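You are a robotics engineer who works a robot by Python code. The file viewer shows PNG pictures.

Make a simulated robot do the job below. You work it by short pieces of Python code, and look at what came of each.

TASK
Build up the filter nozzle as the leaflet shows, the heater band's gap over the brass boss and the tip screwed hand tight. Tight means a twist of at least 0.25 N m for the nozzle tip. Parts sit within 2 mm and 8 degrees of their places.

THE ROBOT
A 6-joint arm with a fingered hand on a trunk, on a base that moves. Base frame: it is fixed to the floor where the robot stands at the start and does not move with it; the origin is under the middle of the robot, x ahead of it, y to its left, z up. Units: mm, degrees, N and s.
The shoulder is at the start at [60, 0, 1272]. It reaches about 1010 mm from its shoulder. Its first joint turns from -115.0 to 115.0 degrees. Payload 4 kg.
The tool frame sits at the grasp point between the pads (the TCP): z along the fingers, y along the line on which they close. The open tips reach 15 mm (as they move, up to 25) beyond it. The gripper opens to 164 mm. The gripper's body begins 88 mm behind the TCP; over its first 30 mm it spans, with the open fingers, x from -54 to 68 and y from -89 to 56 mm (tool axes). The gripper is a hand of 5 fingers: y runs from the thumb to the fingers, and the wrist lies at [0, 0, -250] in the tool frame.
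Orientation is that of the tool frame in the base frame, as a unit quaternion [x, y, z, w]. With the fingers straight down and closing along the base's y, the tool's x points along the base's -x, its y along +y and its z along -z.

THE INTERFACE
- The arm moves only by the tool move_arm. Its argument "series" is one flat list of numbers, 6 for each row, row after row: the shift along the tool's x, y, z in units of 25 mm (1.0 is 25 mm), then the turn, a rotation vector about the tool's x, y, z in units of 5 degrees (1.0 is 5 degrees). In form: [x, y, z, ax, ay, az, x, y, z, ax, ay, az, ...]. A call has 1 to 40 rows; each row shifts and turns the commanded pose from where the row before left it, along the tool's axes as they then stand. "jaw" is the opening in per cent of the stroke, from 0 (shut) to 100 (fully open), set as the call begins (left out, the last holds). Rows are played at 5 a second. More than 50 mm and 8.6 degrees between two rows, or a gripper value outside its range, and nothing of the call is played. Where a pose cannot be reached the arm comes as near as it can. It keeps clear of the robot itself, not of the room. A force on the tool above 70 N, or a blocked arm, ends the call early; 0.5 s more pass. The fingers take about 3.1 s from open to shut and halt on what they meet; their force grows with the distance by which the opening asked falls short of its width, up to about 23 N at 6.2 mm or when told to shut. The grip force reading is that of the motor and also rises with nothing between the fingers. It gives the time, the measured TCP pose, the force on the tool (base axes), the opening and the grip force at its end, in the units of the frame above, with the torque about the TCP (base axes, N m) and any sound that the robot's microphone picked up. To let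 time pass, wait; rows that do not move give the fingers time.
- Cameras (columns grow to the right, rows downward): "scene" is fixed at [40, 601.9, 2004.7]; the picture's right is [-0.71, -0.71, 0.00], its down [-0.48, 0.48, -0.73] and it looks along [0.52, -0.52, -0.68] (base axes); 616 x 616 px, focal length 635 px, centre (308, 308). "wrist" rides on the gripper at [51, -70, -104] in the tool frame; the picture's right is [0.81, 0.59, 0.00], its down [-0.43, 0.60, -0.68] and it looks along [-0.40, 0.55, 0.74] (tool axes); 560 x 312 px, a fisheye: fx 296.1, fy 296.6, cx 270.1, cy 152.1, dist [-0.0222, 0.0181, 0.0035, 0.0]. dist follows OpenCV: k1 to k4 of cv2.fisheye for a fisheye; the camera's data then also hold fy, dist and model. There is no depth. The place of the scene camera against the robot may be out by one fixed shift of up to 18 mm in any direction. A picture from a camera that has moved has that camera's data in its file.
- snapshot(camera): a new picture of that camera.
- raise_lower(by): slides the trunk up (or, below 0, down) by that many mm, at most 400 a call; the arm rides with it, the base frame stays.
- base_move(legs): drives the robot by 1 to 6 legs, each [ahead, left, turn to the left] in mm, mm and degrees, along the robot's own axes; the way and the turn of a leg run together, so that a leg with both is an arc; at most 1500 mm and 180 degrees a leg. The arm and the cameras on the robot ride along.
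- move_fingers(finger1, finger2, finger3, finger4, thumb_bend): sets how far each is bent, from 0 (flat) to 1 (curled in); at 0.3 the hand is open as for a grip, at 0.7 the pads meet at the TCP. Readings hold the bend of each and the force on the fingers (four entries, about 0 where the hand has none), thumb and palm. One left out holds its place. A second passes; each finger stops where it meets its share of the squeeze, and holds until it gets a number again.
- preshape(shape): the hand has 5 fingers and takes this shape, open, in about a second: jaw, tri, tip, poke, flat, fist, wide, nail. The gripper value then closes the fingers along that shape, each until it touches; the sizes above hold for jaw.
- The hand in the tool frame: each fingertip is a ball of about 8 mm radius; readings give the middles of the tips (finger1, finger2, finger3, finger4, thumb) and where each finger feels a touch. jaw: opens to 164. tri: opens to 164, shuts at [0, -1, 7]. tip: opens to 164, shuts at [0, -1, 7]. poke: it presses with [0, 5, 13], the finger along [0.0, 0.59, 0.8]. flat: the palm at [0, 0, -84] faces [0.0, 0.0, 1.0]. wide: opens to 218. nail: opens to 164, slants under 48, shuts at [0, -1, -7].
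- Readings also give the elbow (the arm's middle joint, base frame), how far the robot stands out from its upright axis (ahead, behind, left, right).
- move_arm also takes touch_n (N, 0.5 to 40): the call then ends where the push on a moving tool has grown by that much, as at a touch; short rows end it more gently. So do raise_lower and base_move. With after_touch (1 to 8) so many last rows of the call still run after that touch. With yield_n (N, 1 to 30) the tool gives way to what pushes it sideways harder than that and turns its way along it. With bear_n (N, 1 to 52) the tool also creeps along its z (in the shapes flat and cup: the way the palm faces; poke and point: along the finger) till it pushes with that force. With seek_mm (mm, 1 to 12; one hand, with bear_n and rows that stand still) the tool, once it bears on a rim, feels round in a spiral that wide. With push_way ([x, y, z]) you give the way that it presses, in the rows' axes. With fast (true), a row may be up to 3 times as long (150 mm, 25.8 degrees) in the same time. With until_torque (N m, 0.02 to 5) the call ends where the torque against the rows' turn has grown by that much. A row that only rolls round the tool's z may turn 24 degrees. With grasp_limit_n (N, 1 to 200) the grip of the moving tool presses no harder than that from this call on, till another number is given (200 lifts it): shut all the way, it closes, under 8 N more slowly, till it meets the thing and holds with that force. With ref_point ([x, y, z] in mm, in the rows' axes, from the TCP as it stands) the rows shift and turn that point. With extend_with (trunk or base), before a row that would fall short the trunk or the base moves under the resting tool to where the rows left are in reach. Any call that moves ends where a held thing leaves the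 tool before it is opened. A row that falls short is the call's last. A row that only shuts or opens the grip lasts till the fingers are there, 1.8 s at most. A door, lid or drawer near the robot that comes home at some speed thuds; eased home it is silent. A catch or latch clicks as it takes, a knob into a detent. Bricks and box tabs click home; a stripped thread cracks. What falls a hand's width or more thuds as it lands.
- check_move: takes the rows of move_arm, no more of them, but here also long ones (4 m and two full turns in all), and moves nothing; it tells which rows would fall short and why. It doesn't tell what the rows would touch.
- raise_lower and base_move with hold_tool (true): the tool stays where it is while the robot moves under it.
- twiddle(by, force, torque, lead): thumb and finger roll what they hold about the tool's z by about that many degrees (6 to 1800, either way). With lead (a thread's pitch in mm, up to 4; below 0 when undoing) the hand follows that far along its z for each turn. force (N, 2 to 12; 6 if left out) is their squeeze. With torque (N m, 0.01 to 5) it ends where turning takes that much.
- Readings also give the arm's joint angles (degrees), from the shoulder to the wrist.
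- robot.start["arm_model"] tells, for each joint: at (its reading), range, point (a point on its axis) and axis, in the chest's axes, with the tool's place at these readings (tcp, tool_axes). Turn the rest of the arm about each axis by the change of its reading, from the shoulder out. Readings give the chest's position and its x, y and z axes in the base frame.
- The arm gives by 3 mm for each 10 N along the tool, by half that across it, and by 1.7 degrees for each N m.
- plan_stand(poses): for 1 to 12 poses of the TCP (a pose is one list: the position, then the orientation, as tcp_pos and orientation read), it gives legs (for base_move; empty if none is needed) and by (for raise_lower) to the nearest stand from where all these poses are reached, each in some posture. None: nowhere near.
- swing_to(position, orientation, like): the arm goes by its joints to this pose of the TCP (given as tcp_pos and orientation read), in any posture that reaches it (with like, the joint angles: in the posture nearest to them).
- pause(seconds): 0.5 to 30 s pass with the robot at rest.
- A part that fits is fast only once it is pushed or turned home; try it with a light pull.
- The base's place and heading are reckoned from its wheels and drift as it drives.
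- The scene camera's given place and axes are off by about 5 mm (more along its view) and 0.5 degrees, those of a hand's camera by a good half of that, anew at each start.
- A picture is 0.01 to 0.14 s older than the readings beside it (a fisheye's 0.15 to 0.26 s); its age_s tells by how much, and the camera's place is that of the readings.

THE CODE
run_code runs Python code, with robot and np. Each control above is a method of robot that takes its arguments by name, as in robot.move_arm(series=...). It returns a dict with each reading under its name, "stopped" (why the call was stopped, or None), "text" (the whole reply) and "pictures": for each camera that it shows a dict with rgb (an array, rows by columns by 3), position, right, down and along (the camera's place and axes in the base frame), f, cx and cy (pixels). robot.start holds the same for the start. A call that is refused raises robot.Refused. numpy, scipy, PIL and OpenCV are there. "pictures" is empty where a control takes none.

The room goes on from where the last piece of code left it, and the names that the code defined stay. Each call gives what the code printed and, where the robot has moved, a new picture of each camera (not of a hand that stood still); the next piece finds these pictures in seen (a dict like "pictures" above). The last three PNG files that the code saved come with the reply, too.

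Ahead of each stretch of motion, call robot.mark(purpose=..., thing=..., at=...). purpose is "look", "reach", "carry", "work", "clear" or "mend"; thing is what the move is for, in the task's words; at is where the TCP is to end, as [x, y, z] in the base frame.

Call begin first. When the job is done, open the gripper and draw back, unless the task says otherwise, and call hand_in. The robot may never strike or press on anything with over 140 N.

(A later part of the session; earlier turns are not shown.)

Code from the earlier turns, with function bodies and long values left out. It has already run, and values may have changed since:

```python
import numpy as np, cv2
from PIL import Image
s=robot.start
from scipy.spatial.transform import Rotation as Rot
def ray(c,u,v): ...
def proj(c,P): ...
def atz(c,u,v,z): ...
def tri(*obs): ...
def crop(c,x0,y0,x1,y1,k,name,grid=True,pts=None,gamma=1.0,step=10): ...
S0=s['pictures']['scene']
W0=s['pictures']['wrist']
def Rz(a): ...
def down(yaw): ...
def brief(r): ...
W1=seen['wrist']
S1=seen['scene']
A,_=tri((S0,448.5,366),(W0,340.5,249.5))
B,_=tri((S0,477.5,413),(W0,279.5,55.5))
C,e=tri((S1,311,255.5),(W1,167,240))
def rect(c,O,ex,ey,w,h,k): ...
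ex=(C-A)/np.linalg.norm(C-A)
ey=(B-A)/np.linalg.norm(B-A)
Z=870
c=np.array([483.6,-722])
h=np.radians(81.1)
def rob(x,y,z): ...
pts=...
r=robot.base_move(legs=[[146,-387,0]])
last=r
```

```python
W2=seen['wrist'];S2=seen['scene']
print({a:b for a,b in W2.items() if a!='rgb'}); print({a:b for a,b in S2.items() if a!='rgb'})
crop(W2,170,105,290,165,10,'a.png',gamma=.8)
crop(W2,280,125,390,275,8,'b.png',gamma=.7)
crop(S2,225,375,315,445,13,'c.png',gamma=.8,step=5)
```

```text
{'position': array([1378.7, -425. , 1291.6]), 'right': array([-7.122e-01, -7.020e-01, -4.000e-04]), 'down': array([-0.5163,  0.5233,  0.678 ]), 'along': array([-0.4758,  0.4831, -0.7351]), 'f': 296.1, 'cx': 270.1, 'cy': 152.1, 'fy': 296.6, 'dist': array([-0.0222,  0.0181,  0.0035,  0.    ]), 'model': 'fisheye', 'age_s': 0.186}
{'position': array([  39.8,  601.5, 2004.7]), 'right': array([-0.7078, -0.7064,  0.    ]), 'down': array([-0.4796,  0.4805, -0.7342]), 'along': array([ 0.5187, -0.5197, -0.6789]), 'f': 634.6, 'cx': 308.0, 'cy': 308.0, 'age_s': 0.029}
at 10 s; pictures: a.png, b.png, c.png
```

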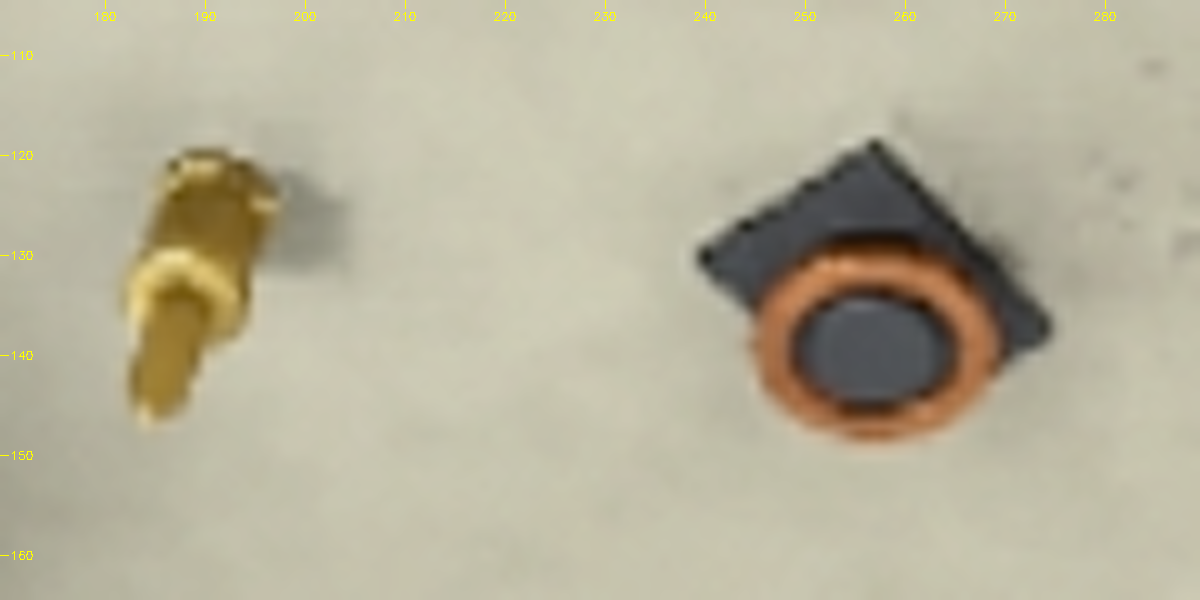

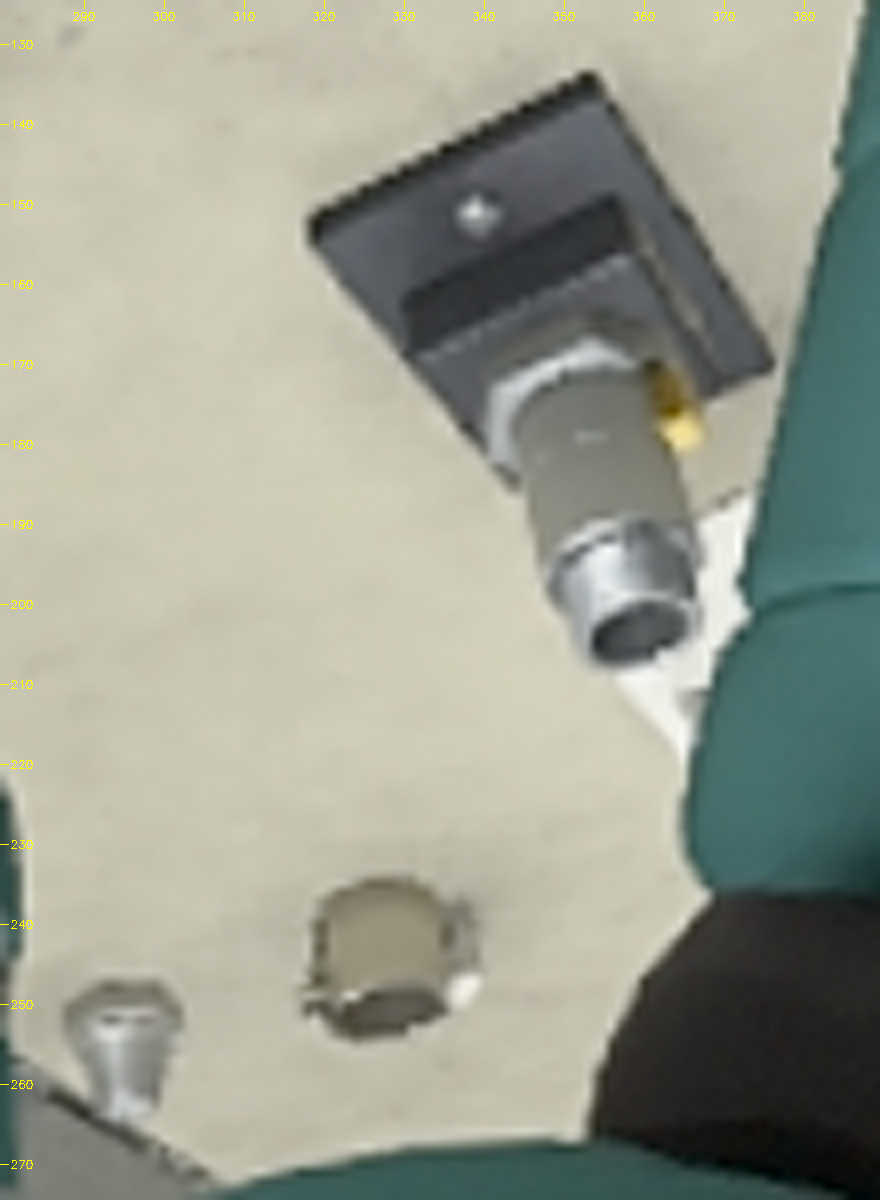

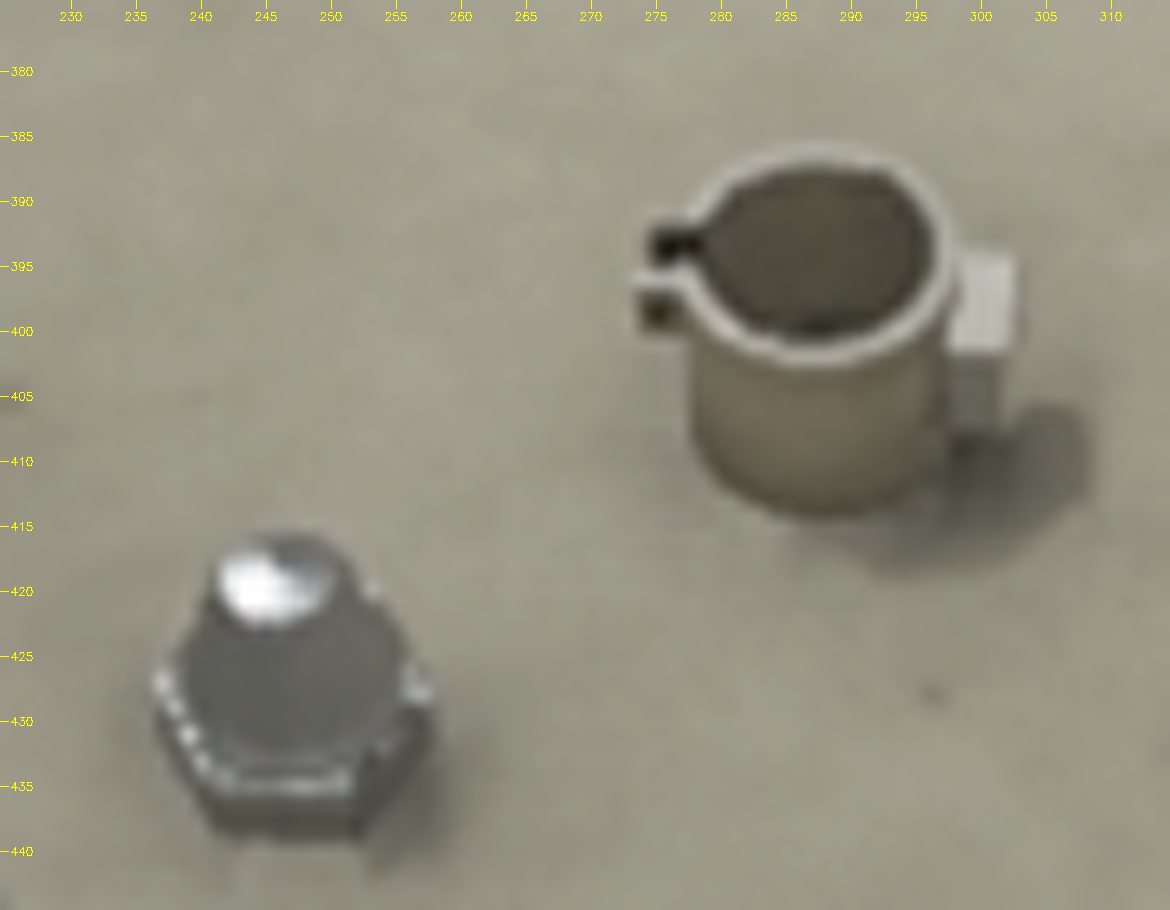

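```python
crop(S2,255,265,325,335,14,'a.png',gamma=.7,step=5)
crop(S2,160,262,240,308,14,'b.png',gamma=.8,step=5)
```

```text
at 10 s; pictures: a.png, b.png
```

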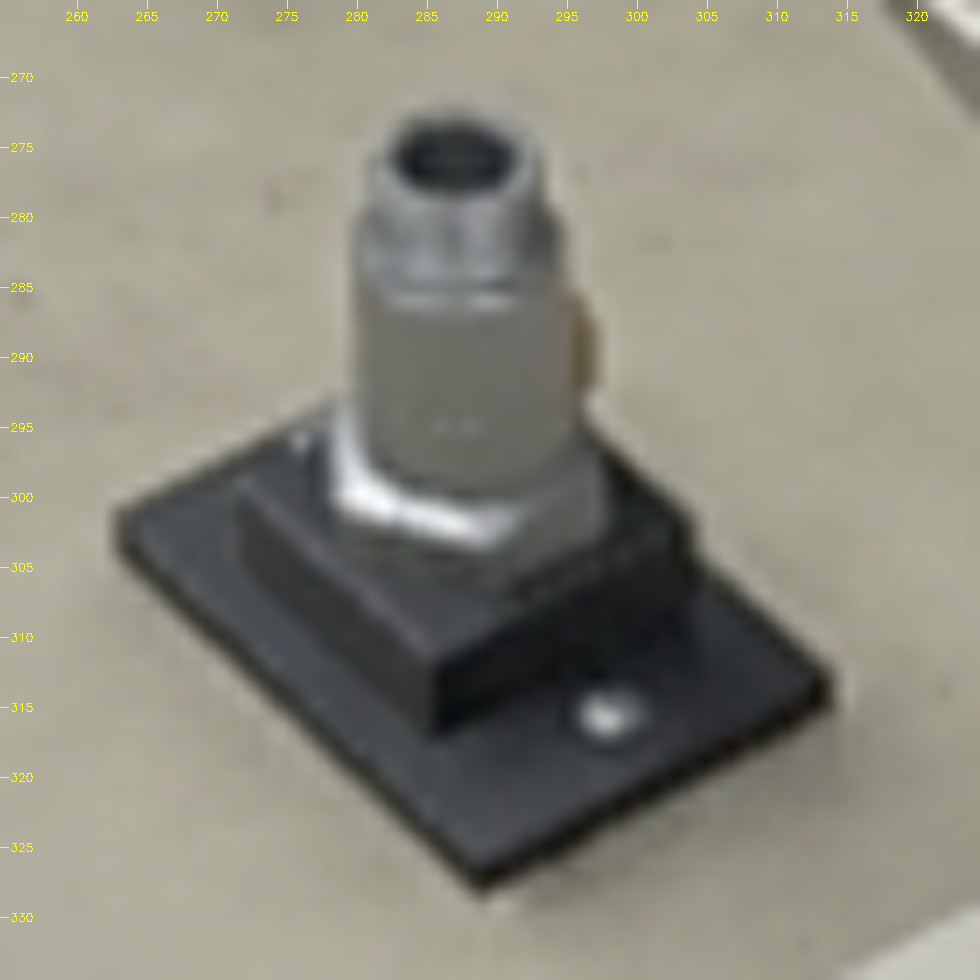

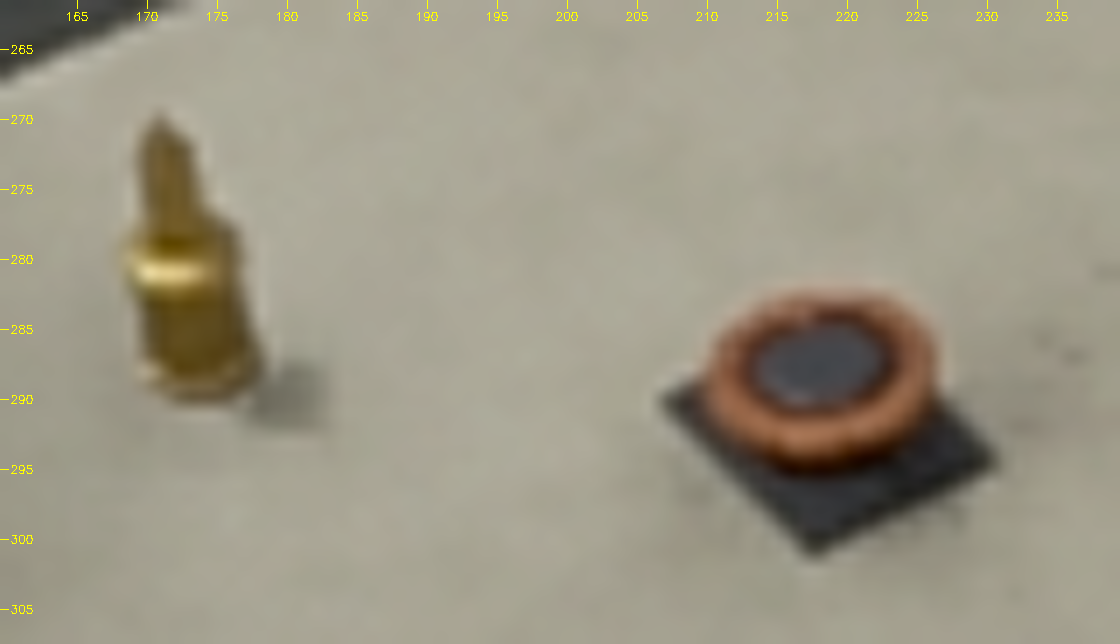

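```python
for n,a,b in [('bore',(287,275.8),(359.4,203.7)),('ring',(218.2,287.3),(257,139.5)),('filter tip',(171,270),(184.3,146.5)),('band top',(287.4,393.8),(327.5,251)),('tip top',(246.3,418),(295.5,263)),('plate farR',(263,301.7),(318.5,154)),('plate nearL',(314.2,312.8),(376.3,170)),('ringplate',(206.8,290),(239.2,130.5))]:
    P,e=tri((S2,*a),(W2,*b)); print(n,P.round(1),np.round(e,1))

def pose(r): return np.array(r['tcp_pos'],float),Rot.from_quat(r['orientation'])
def yaw_of(R):
    y=R.apply([0,1,0]); return np.degrees(np.arctan2(-y[0],y[1]))
CMD=[pose(last)[0],pose(last)[1]]
def rows_from(poses,start=None):
    p,R=start if start is not None else CMD
    out=[]
    for q,Q in poses:
        out+=list(R.inv().apply(np.array(q)-p)/25)+list((R.inv()*Q).as_rotvec(degrees=True)/5)
        p,R=np.array(q,float),Q
    return [float(x) for x in out]
def path(wps,step=40,astep=8.0,start=None,ease=True):
    """smooth path through waypoints [x,y,z,yaw] (tool down)"""
    from scipy.interpolate import PchipInterpolator
    p,R=start if start is not None else CMD
    y0=yaw_of(R); w=np.array(wps,float)
    y0+=360*np.round((w[0,3]-y0)/360)
    w=np.vstack([[*p,y0],w])
    d=np.maximum(np.linalg.norm(np.diff(w[:,:3],axis=0),axis=1)/step,np.abs(np.diff(w[:,3]))/astep)
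    t=np.r_[0,np.cumsum(np.maximum(d,1e-3))]
    f=PchipInterpolator(t,w) if len(w)>2 else (lambda tt: w[0]+np.outer(tt/t[-1],w[1]-w[0]))
    tt=np.linspace(0,t[-1],600); W=f(tt)
    c=np.r_[0,np.cumsum(np.maximum(np.linalg.norm(np.diff(W[:,:3],axis=0),axis=1)/step,np.abs(np.diff(W[:,3]))/astep)+1e-9)]
    n=max(1,int(np.ceil(c[-1]-1e-4)))
    if ease and n>=3:
        n=int(np.ceil(c[-1]+1)); wt=np.ones(n); wt[0]=wt[-1]=.5
    else: wt=np.ones(n)
    u=np.cumsum(wt)/wt.sum()*c[-1]
    Q=np.stack([np.interp(u,c,W[:,i]) for i in range(4)],1)
    return [(q[:3],down(q[3])) for q in Q]
ps=path([[1030,-290,1150,81]])
ps2=path([[880,-110,1170,115],[720,-10,1040,171]],start=ps[-1])
print(len(ps),len(ps2),robot.check_move(series=rows_from(ps+ps2))['text'])
```

```text
bore [ 956.2 -237.7  967.6] [2.4 2.4]
ring [1143.1 -153.4  867.3] [1.9 1.9]
filter tip [1248.6  -79.7  910.8] [2.3 2.3]
band top [725.9  -9.1 891.9] [8. 8.]
tip top [740.5 101.  893.5] [8.4 8.4]
plate farR [1021.8 -206.8  856.8] [2.9 2.9]
plate nearL [ 891.2 -270.1  859.4] [3.4 3.4]
ringplate [1173.3 -135.2  850.3] [2. 2.]
9 14 every row is in reach
fingertips at the last pose, as now bent (base frame): [[808.0, 3.0, 1033.0], [761.0, -92.0, 1033.0], [656.0, -75.0, 1033.0], [641.0, 30.0, 1033.0], [734.0, 78.0, 1033.0]]
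at 10 s; pictures: scene, wrist
```

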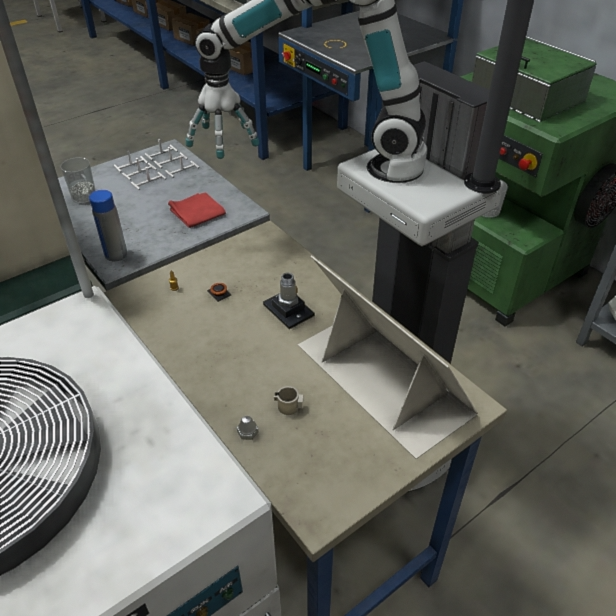

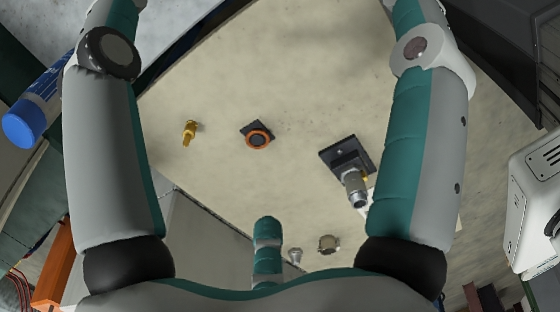

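```python
VIEWS=[]
def go(ps,**kw):
    global last
    r=robot.move_arm(series=rows_from(ps),**kw); last=r
    if r['stopped'] is None: CMD[0],CMD[1]=np.array(ps[-1][0],float),ps[-1][1]
    else: CMD[0],CMD[1]=pose(r)
    return r
def snap():
    r=robot.snapshot(camera='wrist'); return r
robot.mark(purpose='reach',thing='heater band',at=[1005,-262,1070])
r=go(path([[1005,-262,1070,88]])); print(r['text']); print(r['pictures'].keys())
```

```text
time_s: 13.1
tcp_pos: [1003.5, -262.0, 1069.3]
orientation: [-0.693, 0.721, 0.0, 0.003]
ft_force: [0.4, 0.3, -0.2]
ft_torque: [-0.01, 0.02, 0.01]
finger_gap: 163.7
gripper_force: 0.1
shape: jaw
bend: [0.3, 0.3, 0.3, 0.3, 0.3]
finger forces: [0.1, 0.1, 0.1, 0.1, 0.1, 0.0]
fingertips: [[84.3, -26.7, 7.6], [52.9, 73.4, 6.6], [-52.5, 72.5, 7.0], [-85.3, -28.0, 7.2], [-0.5, -90.3, 6.8]]
joint angles: [8.6, 3.7, 0.0, 139.9, -0.4, 36.1, -105.4]
elbow: [921.2, -523.1, 1624.2]
joints allow a turn about the tool's z of: [280.0, -60.0]
trunk travel left (down, up): [-800.0, 190.0]
robot x, y, heading: [890.2, -640.4, 80.6]
stands out: [490.0, 332.0, 308.0, 314.0]
chest position: [892.8, -640.3, 1271.2]
chest axes: [[0.1621, 0.9868, -0.0007], [-0.9868, 0.1621, -0.0007], [-0.0006, 0.0008, 1.0]]
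dict_keys([])
at 13 s; pictures: scene, wrist
```

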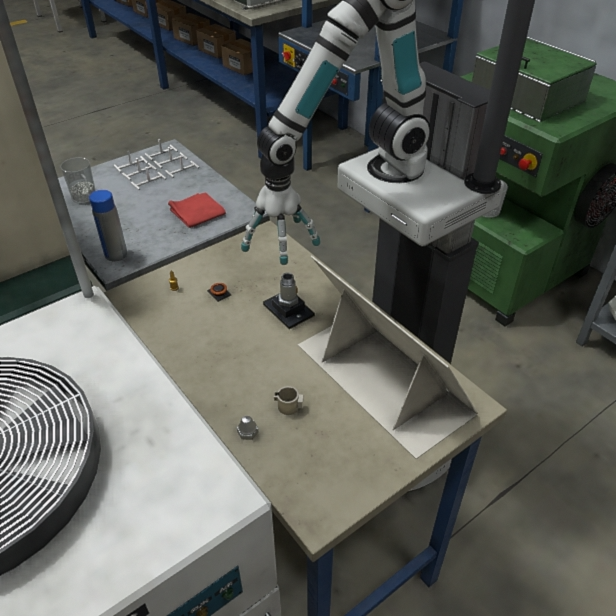

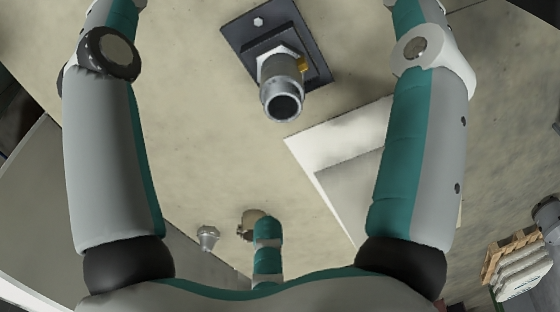

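```python
import time
def snap(cam='wrist'):
    r=robot.snapshot(camera=cam); c=dict(r['pictures'][cam]); 
    if 'tcp_pos' in r: c['tcp']=np.array(r['tcp_pos']); c['quat']=np.array(r['orientation']); c['tips']=np.array(r['fingertips'])
    return c,r
W3a=seen['wrist'];S3=seen['scene']
W3,r=snap(); print(r['text']); print({a:b for a,b in W3.items() if a!='rgb'}); print({a:b for a,b in W3a.items() if a!='rgb'})
print(np.abs(W3['rgb'].astype(int)-W3a['rgb']).mean())
crop(W3,210,0,345,150,8,'a.png',gamma=.7)
crop(W3,185,195,290,260,10,'b.png',gamma=.7)
```

```text
taken
{'position': array([1073. , -314.6, 1173.4]), 'right': array([-0.6188, -0.7856, -0.0057]), 'down': array([-0.5806,  0.4524,  0.677 ]), 'along': array([-0.5292,  0.4221, -0.736 ]), 'f': 296.1, 'cx': 270.1, 'cy': 152.1, 'fy': 296.6, 'dist': array([-0.0222,  0.0181,  0.0035,  0.    ]), 'model': 'fisheye', 'age_s': 0.191}
{'position': array([1073. , -314.6, 1173.4]), 'right': array([-0.6188, -0.7856, -0.0057]), 'down': array([-0.5806,  0.4524,  0.677 ]), 'along': array([-0.5292,  0.4221, -0.736 ]), 'f': 296.1, 'cx': 270.1, 'cy': 152.1, 'fy': 296.6, 'dist': array([-0.0222,  0.0181,  0.0035,  0.    ]), 'model': 'fisheye', 'age_s': 0.191}
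8.032967032967033
at 13 s; pictures: a.png, b.png
```

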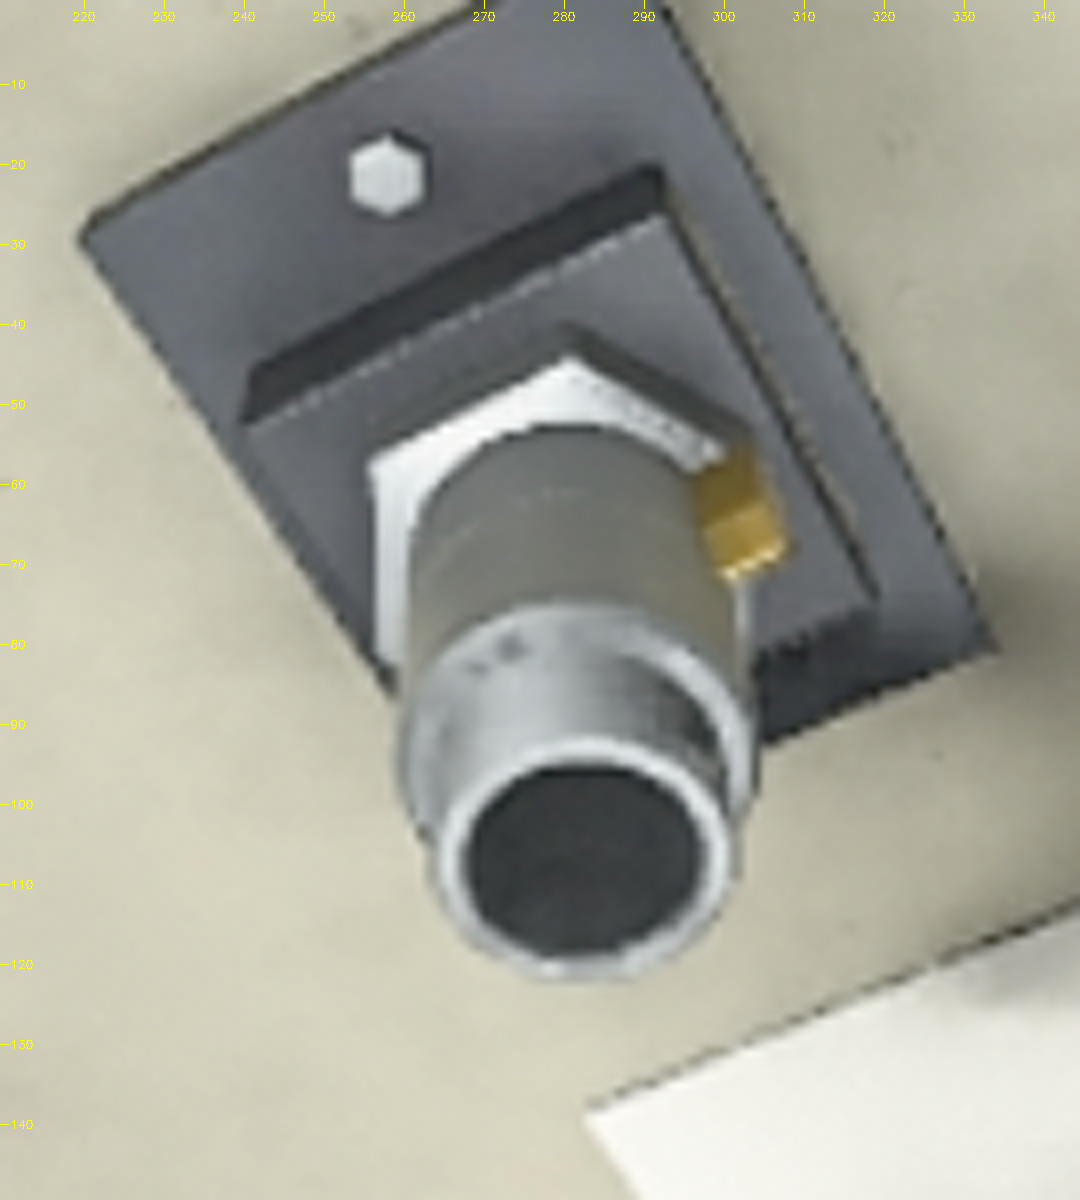

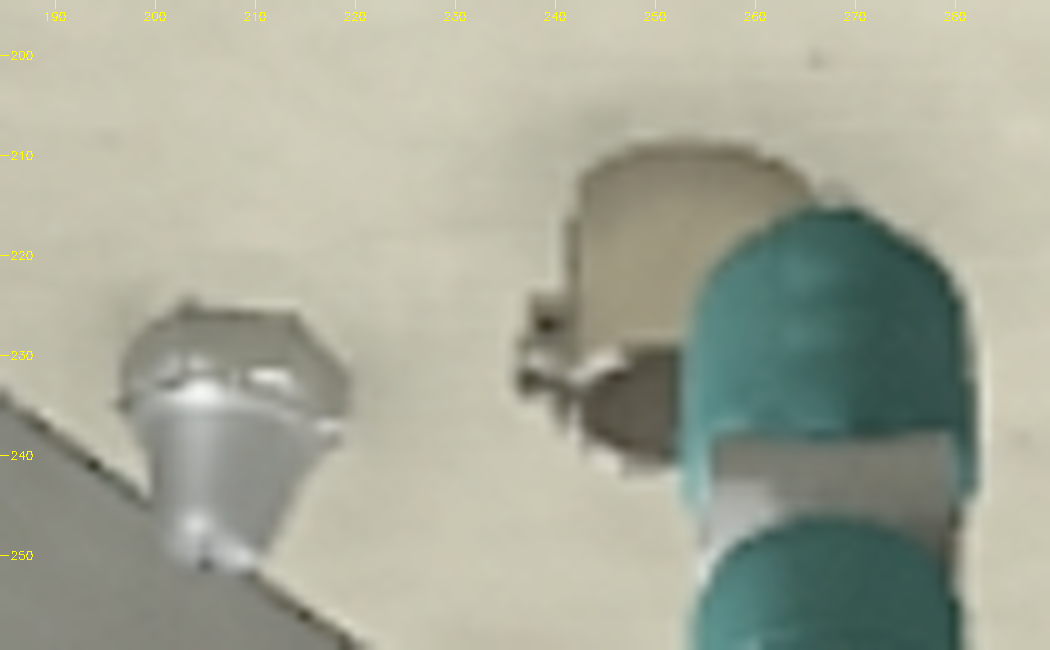

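```python
g1=cv2.cvtColor(W3['rgb'],cv2.COLOR_RGB2GRAY).astype(np.float32)[0:150,200:350];g2=cv2.cvtColor(W3a['rgb'],cv2.COLOR_RGB2GRAY).astype(np.float32)[0:150,200:350]
print(cv2.phaseCorrelate(g1,g2),g1.mean(),g2.mean())
for n,a,b,c in [('bore',(359.4,203.7),(282.6,106.9),(287,275.8)),('plate farR',(318.3,154.3),(219.2,29.5),(263,301.7)),('plate nearL',(376.3,170),(334.3,80.7),(314.2,312.8)),('screw',(339.2,151.7),(257.8,21.7),(276,296)),('block nearR top',(358.5,156),(292.7,26.2),None),('block farR top',(330.3,169.3),(239.8,52.7),(271.3,298.7)),('hex',(353.7,166.8),(280.8,44.2),None),('boss top',(365,178.7),(303.3,67.5),None),('tip top',(295.5,263),(205.5,250),(246.3,418)),('band top',(327.5,251),(254,235),(287.4,393.8))]:
    P,e=tri((W2,*a),(W3,*b)); print(n,P.round(1),np.round(e,1), '' if c is None else (proj(S2,P)-c).round(1), '' if c is None else tri((S2,*c),(W3,*b))[0].round(1))
```

```text
((-0.005084965581275469, 0.010048518617679747), 0.9970496177249485) 139.99405 130.96387
bore [ 959.3 -236.6  968.4] [0.1 0.1] [-2.1 -0.3] [ 957.  -238.2  967.4]
plate farR [1025.6 -204.4  859.6] [0.6 0.6] [-2.7 -0.9] [1022.7 -206.1  857.9]
plate nearL [ 890.7 -267.7  857. ] [1. 1.] [-1.8  1.6] [ 890.5 -270.8  860.1]
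screw [1007.3 -243.7  867.5] [0.4 0.4] [-0.5 -1. ] [1006.2 -243.7  864.5]
block nearR top [ 986.2 -272.4  886. ] [0.3 0.3]  
block farR top [ 996.1 -210.2  884.5] [1.1 1.1] [-2.4 -0.6] [ 993.6 -212.7  882.6]
hex [ 982.  -254.2  899.8] [0.1 0.1]  
boss top [ 956.6 -260.6  919.3] [0.5 0.5]  
tip top [746.4 107.4 895.8] [1.5 1.5] [-8.  -0.3] [740.5 101.2 896.4]
band top [717.5   5.9 882.9] [0.1 0.1] [-5.7  9. ] [725.5 -10.4 893. ]
at 13 s; pictures: none, as the robot has not moved
```

```python
robot.mark(purpose='reach',thing='heater band',at=[728,-6,975])
ps=path([[895,-80,1050,128],[728,-6,975,175]])
print(len(ps),robot.check_move(series=rows_from(ps))['text'])
r=go(ps,jaw=56); print(r['text'])
W4,_=snap(); crop(W4,200,0,340,130,8,'a.png',gamma=.7)
```

```text
13 every row is in reach
fingertips at the last pose, as now bent (base frame): [[816.0, 13.0, 968.0], [775.0, -84.0, 968.0], [669.0, -75.0, 967.0], [646.0, 28.0, 968.0], [737.0, 83.0, 968.0]]
time_s: 16.3
tcp_pos: [729.2, -7.7, 972.7]
orientation: [0.999, -0.043, 0.004, 0.001]
ft_force: [0.2, -0.2, -0.1]
ft_torque: [-0.02, 0.0, 0.0]
finger_gap: 91.3
gripper_force: 0.1
shape: jaw
bend: [0.48, 0.48, 0.48, 0.48, 0.48]
finger forces: [0.0, 0.0, 0.0, 0.1, 0.1, 0.0]
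fingertips: [[50.7, -16.8, 7.4], [30.7, 42.6, 6.4], [-31.6, 43.2, 7.5], [-50.7, -16.0, 6.3], [0.1, -54.5, 7.1]]
joint angles: [-26.2, 46.9, 0.0, 88.3, -0.5, 44.8, -157.7]
elbow: [820.3, -307.4, 1480.8]
joints allow a turn about the tool's z of: [330.0, -10.0]
trunk travel left (down, up): [-800.0, 190.0]
robot x, y, heading: [890.2, -640.4, 80.6]
stands out: [698.0, 332.0, 348.0, 314.0]
chest position: [890.3, -636.9, 1272.5]
chest axes: [[0.1621, 0.9868, -0.0018], [-0.9868, 0.1621, -0.0018], [-0.0015, 0.002, 1.0]]
at 16 s; pictures: scene, wrist, a.png
```

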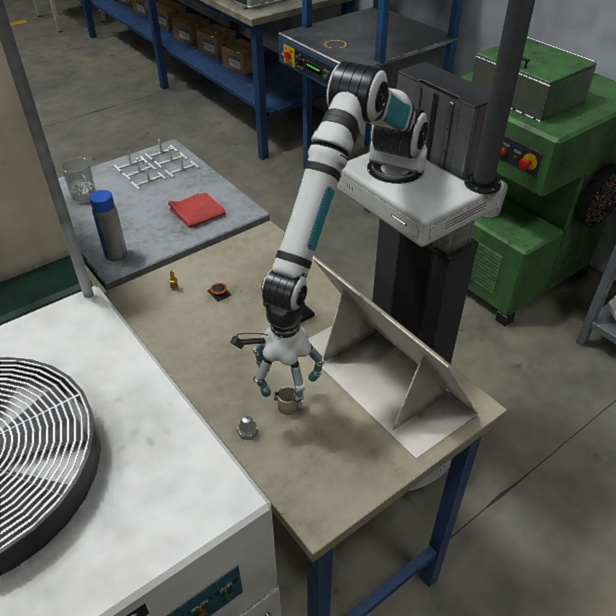

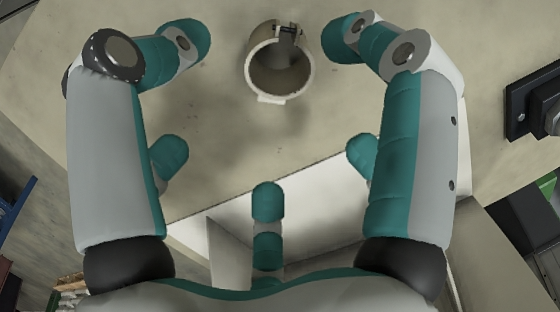

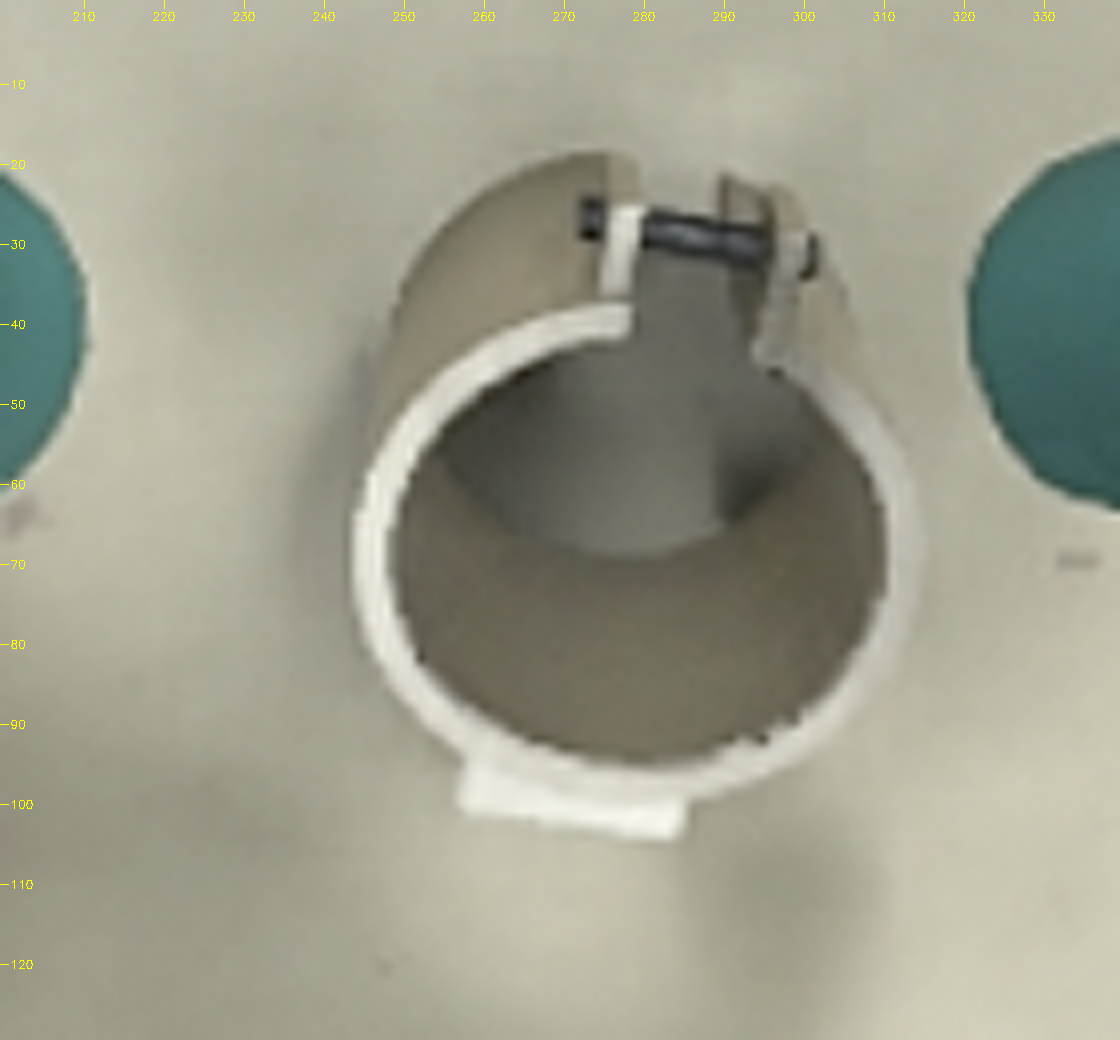

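```python
S4=seen['scene']
crop(W4,490,60,560,150,12,'a.png',gamma=.5,step=5)
crop(W4,130,0,420,230,4,'b.png',gamma=.7)
crop(S4,220,320,340,420,10,'c.png',gamma=.7)
for z in (890,895,900):
    a,b,c_,d=[atz(W4,*p,z) for p in [(247.8,68.5),(310.5,67),(279,95.2),(277,41.7)]]
    print(z,((a+b)/2).round(1),np.linalg.norm(a-b),np.linalg.norm(c_-d),np.linalg.norm(atz(W4,243.5,68.5,z)-atz(W4,315.3,67,z)))
print(tri((W4,279.2,67.5),(S2,287.4,393.8)))
```

```text
890 [731.9 -14.7 890. ] 43.76052604599086 42.339325718312466 50.1633685143332
895 [733.4 -12.7 895. ] 42.59045850465413 41.20725818573728 48.82210197651681
900 [734.8 -10.7 900. ] 41.420390963317566 40.07519065316212 47.48083543870042
(array([728.60253766, -20.39837696, 880.36134869]), [1.7755323878417677, 1.7755323878418903])
at 16 s; pictures: a.png, b.png, c.png
```

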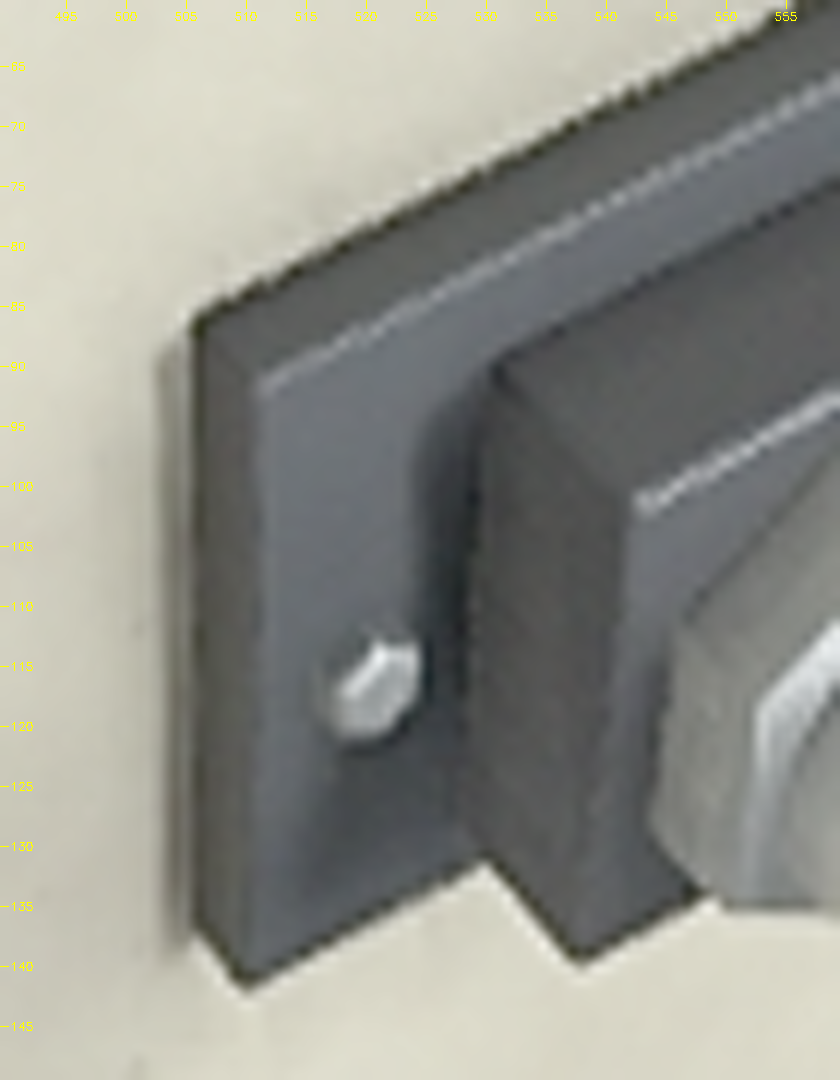

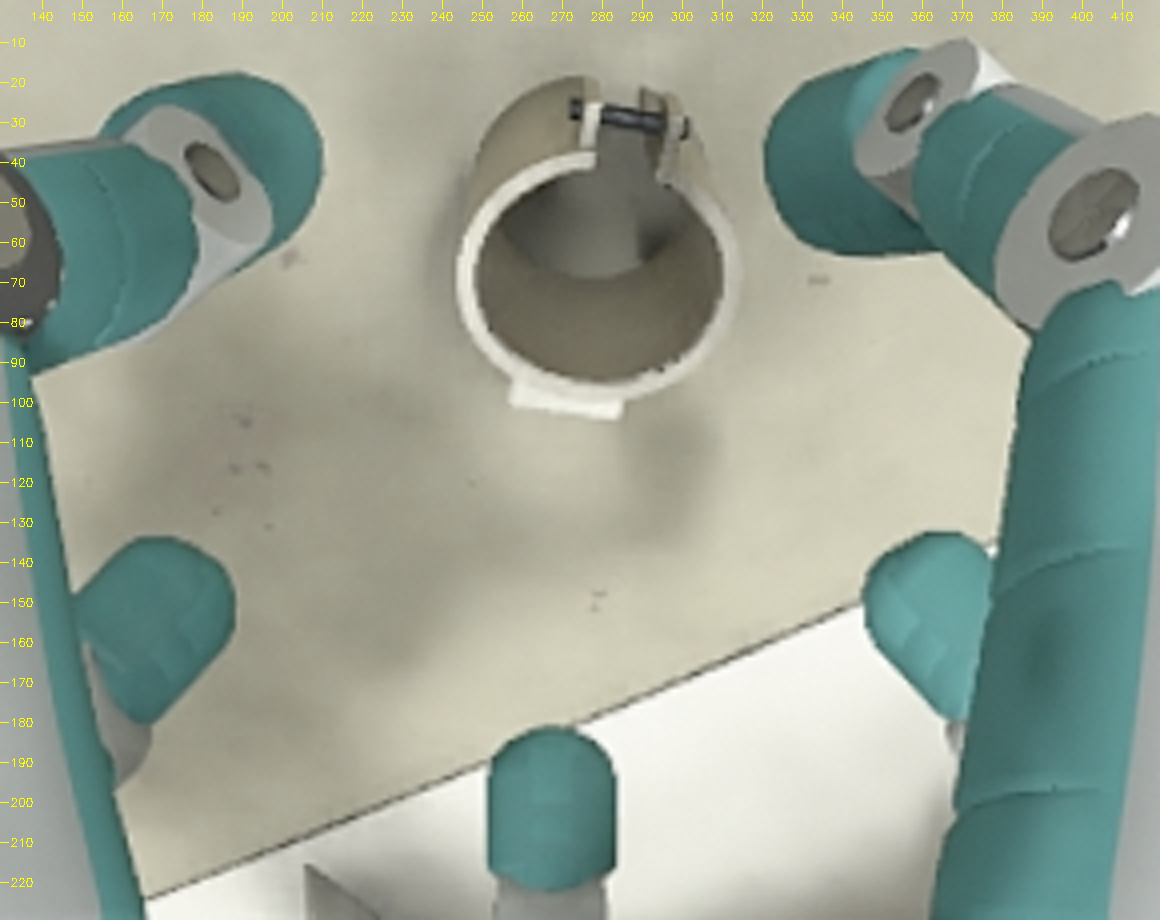

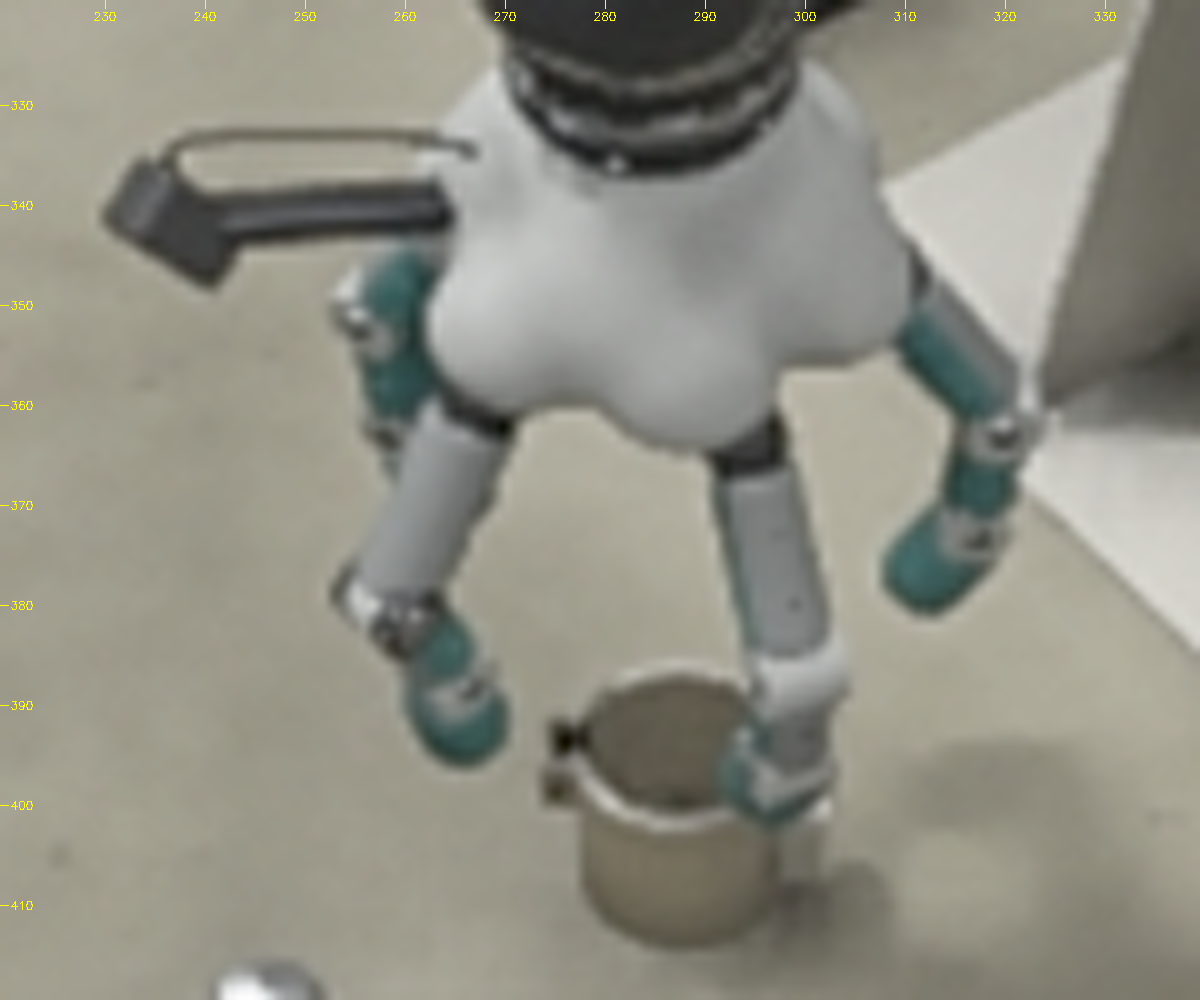

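```python
from scipy.ndimage import map_coordinates, gaussian_filter, gaussian_filter1d
def rays(c,uv):
    uv=np.atleast_2d(np.array(uv,float))
    if c.get('model')=='fisheye':
        x=(uv[:,0]-c['cx'])/c['f']; y=(uv[:,1]-c['cy'])/c['fy']; td=np.hypot(x,y); k=c['dist']; t=td.copy()
        for _ in range(5):
            t-=(t*(1+k[0]*t**2+k[1]*t**4+k[2]*t**6)-td)/(1+3*k[0]*t**2+5*k[1]*t**4+7*k[2]*t**6)
        s_=np.sin(t)/np.maximum(td,1e-9); d=np.stack([x*s_,y*s_,np.cos(t)],1)
    else:
        d=np.stack([(uv[:,0]-c['cx'])/c['f'],(uv[:,1]-c['cy'])/c['f'],np.ones(len(uv))],1)
    D=d@np.array([c['right'],c['down'],c['along']]); return D/np.linalg.norm(D,axis=1)[:,None]
def edges(c,pts,nrm,w=2.5,sign=0,chan=None,minq=4):
    im=c['rgb'].astype(float)
    g=im.mean(2) if chan is None else im@np.array(chan,float)
    t=np.arange(-w-1,w+1.01,.1); out=[]
    for p,n in zip(pts,nrm):
        n=n/np.linalg.norm(n); tg=np.array([-n[1],n[0]])
        if not(2<p[0]<g.shape[1]-3 and 2<p[1]<g.shape[0]-3): continue
        pr=np.mean([map_coordinates(g,[p[1]+t*n[1]+a*tg[1],p[0]+t*n[0]+a*tg[0]],order=1,mode='nearest') for a in (-.7,0,.7)],0)
        d=gaussian_filter1d(pr,5,order=1,mode='nearest')*10
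        d=np.abs(d) if sign==0 else d*sign
        m=np.abs(t)<=w; i=np.argmax(np.where(m,d,-1e9))
        if d[i]>minq and abs(t[i])<w-.11: out.append(p+t[i]*n)
    return np.array(out).reshape(-1,2)
def ell_edges(c,cx,cy,a,b,a0=0,a1=360,n=40,**kw):
    th=np.radians(np.linspace(a0,a1,n,endpoint=False))
    return edges(c,np.stack([cx+a*np.cos(th),cy+b*np.sin(th)],1),np.stack([b*np.cos(th),a*np.sin(th)],1),**kw)
def circ(C,r,a0=0,a1=360,n=60):
    th=np.radians(np.linspace(a0,a1,n,endpoint=False)); return np.array(C,float)+r*np.stack([np.cos(th),np.sin(th),0*th],1)
def circ_edges(c,C,r,a0=0,a1=360,n=40,**kw):
    p=proj(c,circ(C,r,a0,a1,n)); tg=proj(c,circ(C,r,a0+1,a1+1,n))-p
    nr=np.stack([tg[:,1],-tg[:,0]],1); o=proj(c,circ(C,r+.5,a0,a1,n))-p
    nr*=np.sign((nr*o).sum(1))[:,None]
    return edges(c,p,nr,**kw)
def res_circ(c,uv,C,r):
    D=rays(c,uv);o=np.array(c['position']);P=o+D*((C[2]-o[2])/D[:,2])[:,None]
    d=P-C; d/=np.linalg.norm(d,axis=1)[:,None]; Q=C+r*d
    p=np.atleast_2d(proj(c,Q)); tg=np.atleast_2d(proj(c,Q+.1*np.stack([-d[:,1],d[:,0],0*d[:,0]],1)))-p; tg/=np.linalg.norm(tg,axis=1)[:,None]
    e=uv-p; return e[:,0]*tg[:,1]-e[:,1]*tg[:,0]
def res_ball(c,uv,C,r):
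    D=rays(c,uv); v=C-np.array(c['position']); d=np.linalg.norm(v)
    return (np.arccos(np.clip(D@v/d,-1,1))-np.arcsin(r/d))*c['f']
# nominal camera in the tool frame
def cam_in_tool(c,p,R):
    return R.inv().apply(np.array(c['position'])-p), R.inv().as_matrix()@np.array([c['right'],c['down'],c['along']]).T
p4,R4=pose(last); tc,Rc=cam_in_tool(W4,p4,R4); print(tc,Rc.T.round(4))
print(cam_in_tool(W0,*pose(s))[0],cam_in_tool(W0,*pose(s))[1].T.round(4))
CT=dict(W4); CT.update(position=tc,right=Rc[:,0],down=Rc[:,1],along=Rc[:,2])
AZ=np.radians([-18,54,126,198,270])
def tips(r,z=7): return np.stack([r*np.cos(AZ),r*np.sin(AZ),z+0*AZ],1)
tp=proj(CT,tips(53.7)); print(tp.round(1), 8*296/np.linalg.norm(tips(53.7)-tc,axis=1))
teal=[1,-.5,-.5]
B4=[ell_edges(W4,342,40,21.5,22,130,235,14,w=3,sign=1,chan=teal),ell_edges(W4,363,150,17.5,17.5,160,290,14,w=3,sign=1,chan=teal),
    ell_edges(W4,267.5,197,16,16,185,355,18,w=3,sign=1,chan=teal),ell_edges(W4,170.5,151,17.5,17.5,250,380,14,w=3,sign=1,chan=teal),ell_edges(W4,188.5,39,22,22,280,400,14,w=3,sign=1,chan=teal)]
# refine on brightness (chroma is blurred)
def refine(c,E,ctr,**kw): return edges(c,E,E-np.array(ctr),**kw)
B4=[refine(W4,E,ct,w=1.5,sign=1) for E,ct in zip(B4,[(342,40),(363,150),(267.5,197),(170.5,151),(188.5,39)])]
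E4in=np.vstack([ell_edges(W4,279.2,68.3,31.3,26.8,-45,255,50,w=2,sign=1)])
E4out=ell_edges(W4,279.4,68.3,35.9,31,130,235,20,w=1.5,sign=-1)
E4bin=circ_edges(W4,atz(W4,277.5,45,850),21,170,290,20,w=3,sign=-1,minq=2)
E4bout=np.vstack([ell_edges(W4,277.5,46,29,27.5,205,262,12,w=2.5,sign=1)])
E3bore=ell_edges(W3,282.6,106.9,15,12.3,w=2,sign=1)
crop(W4,140,0,400,230,5,'a.png',pts=np.vstack(B4+[E4in,E4out,E4bin,E4bout,tp]))
```

```text
[  51.79968986  -71.17025414 -104.00277427] [[ 8.073e-01  5.902e-01  6.000e-04]
 [-4.343e-01  5.948e-01 -6.763e-01]
 [-3.995e-01  5.457e-01  7.365e-01]]
[  52.8         -67.99106381 -104.53619106] [[ 8.087e-01  5.883e-01 -3.000e-04]
 [-4.329e-01  5.950e-01 -6.773e-01]
 [-3.982e-01  5.478e-01  7.357e-01]]
[[348.2  47.7]
 [366.2 155.6]
 [270.8 200.6]
 [175.2 156. ]
 [192.7  48. ]] [19.14371359 14.72325597 13.15401126 14.71895544 19.13787118]
at 16 s; pictures: a.png
```

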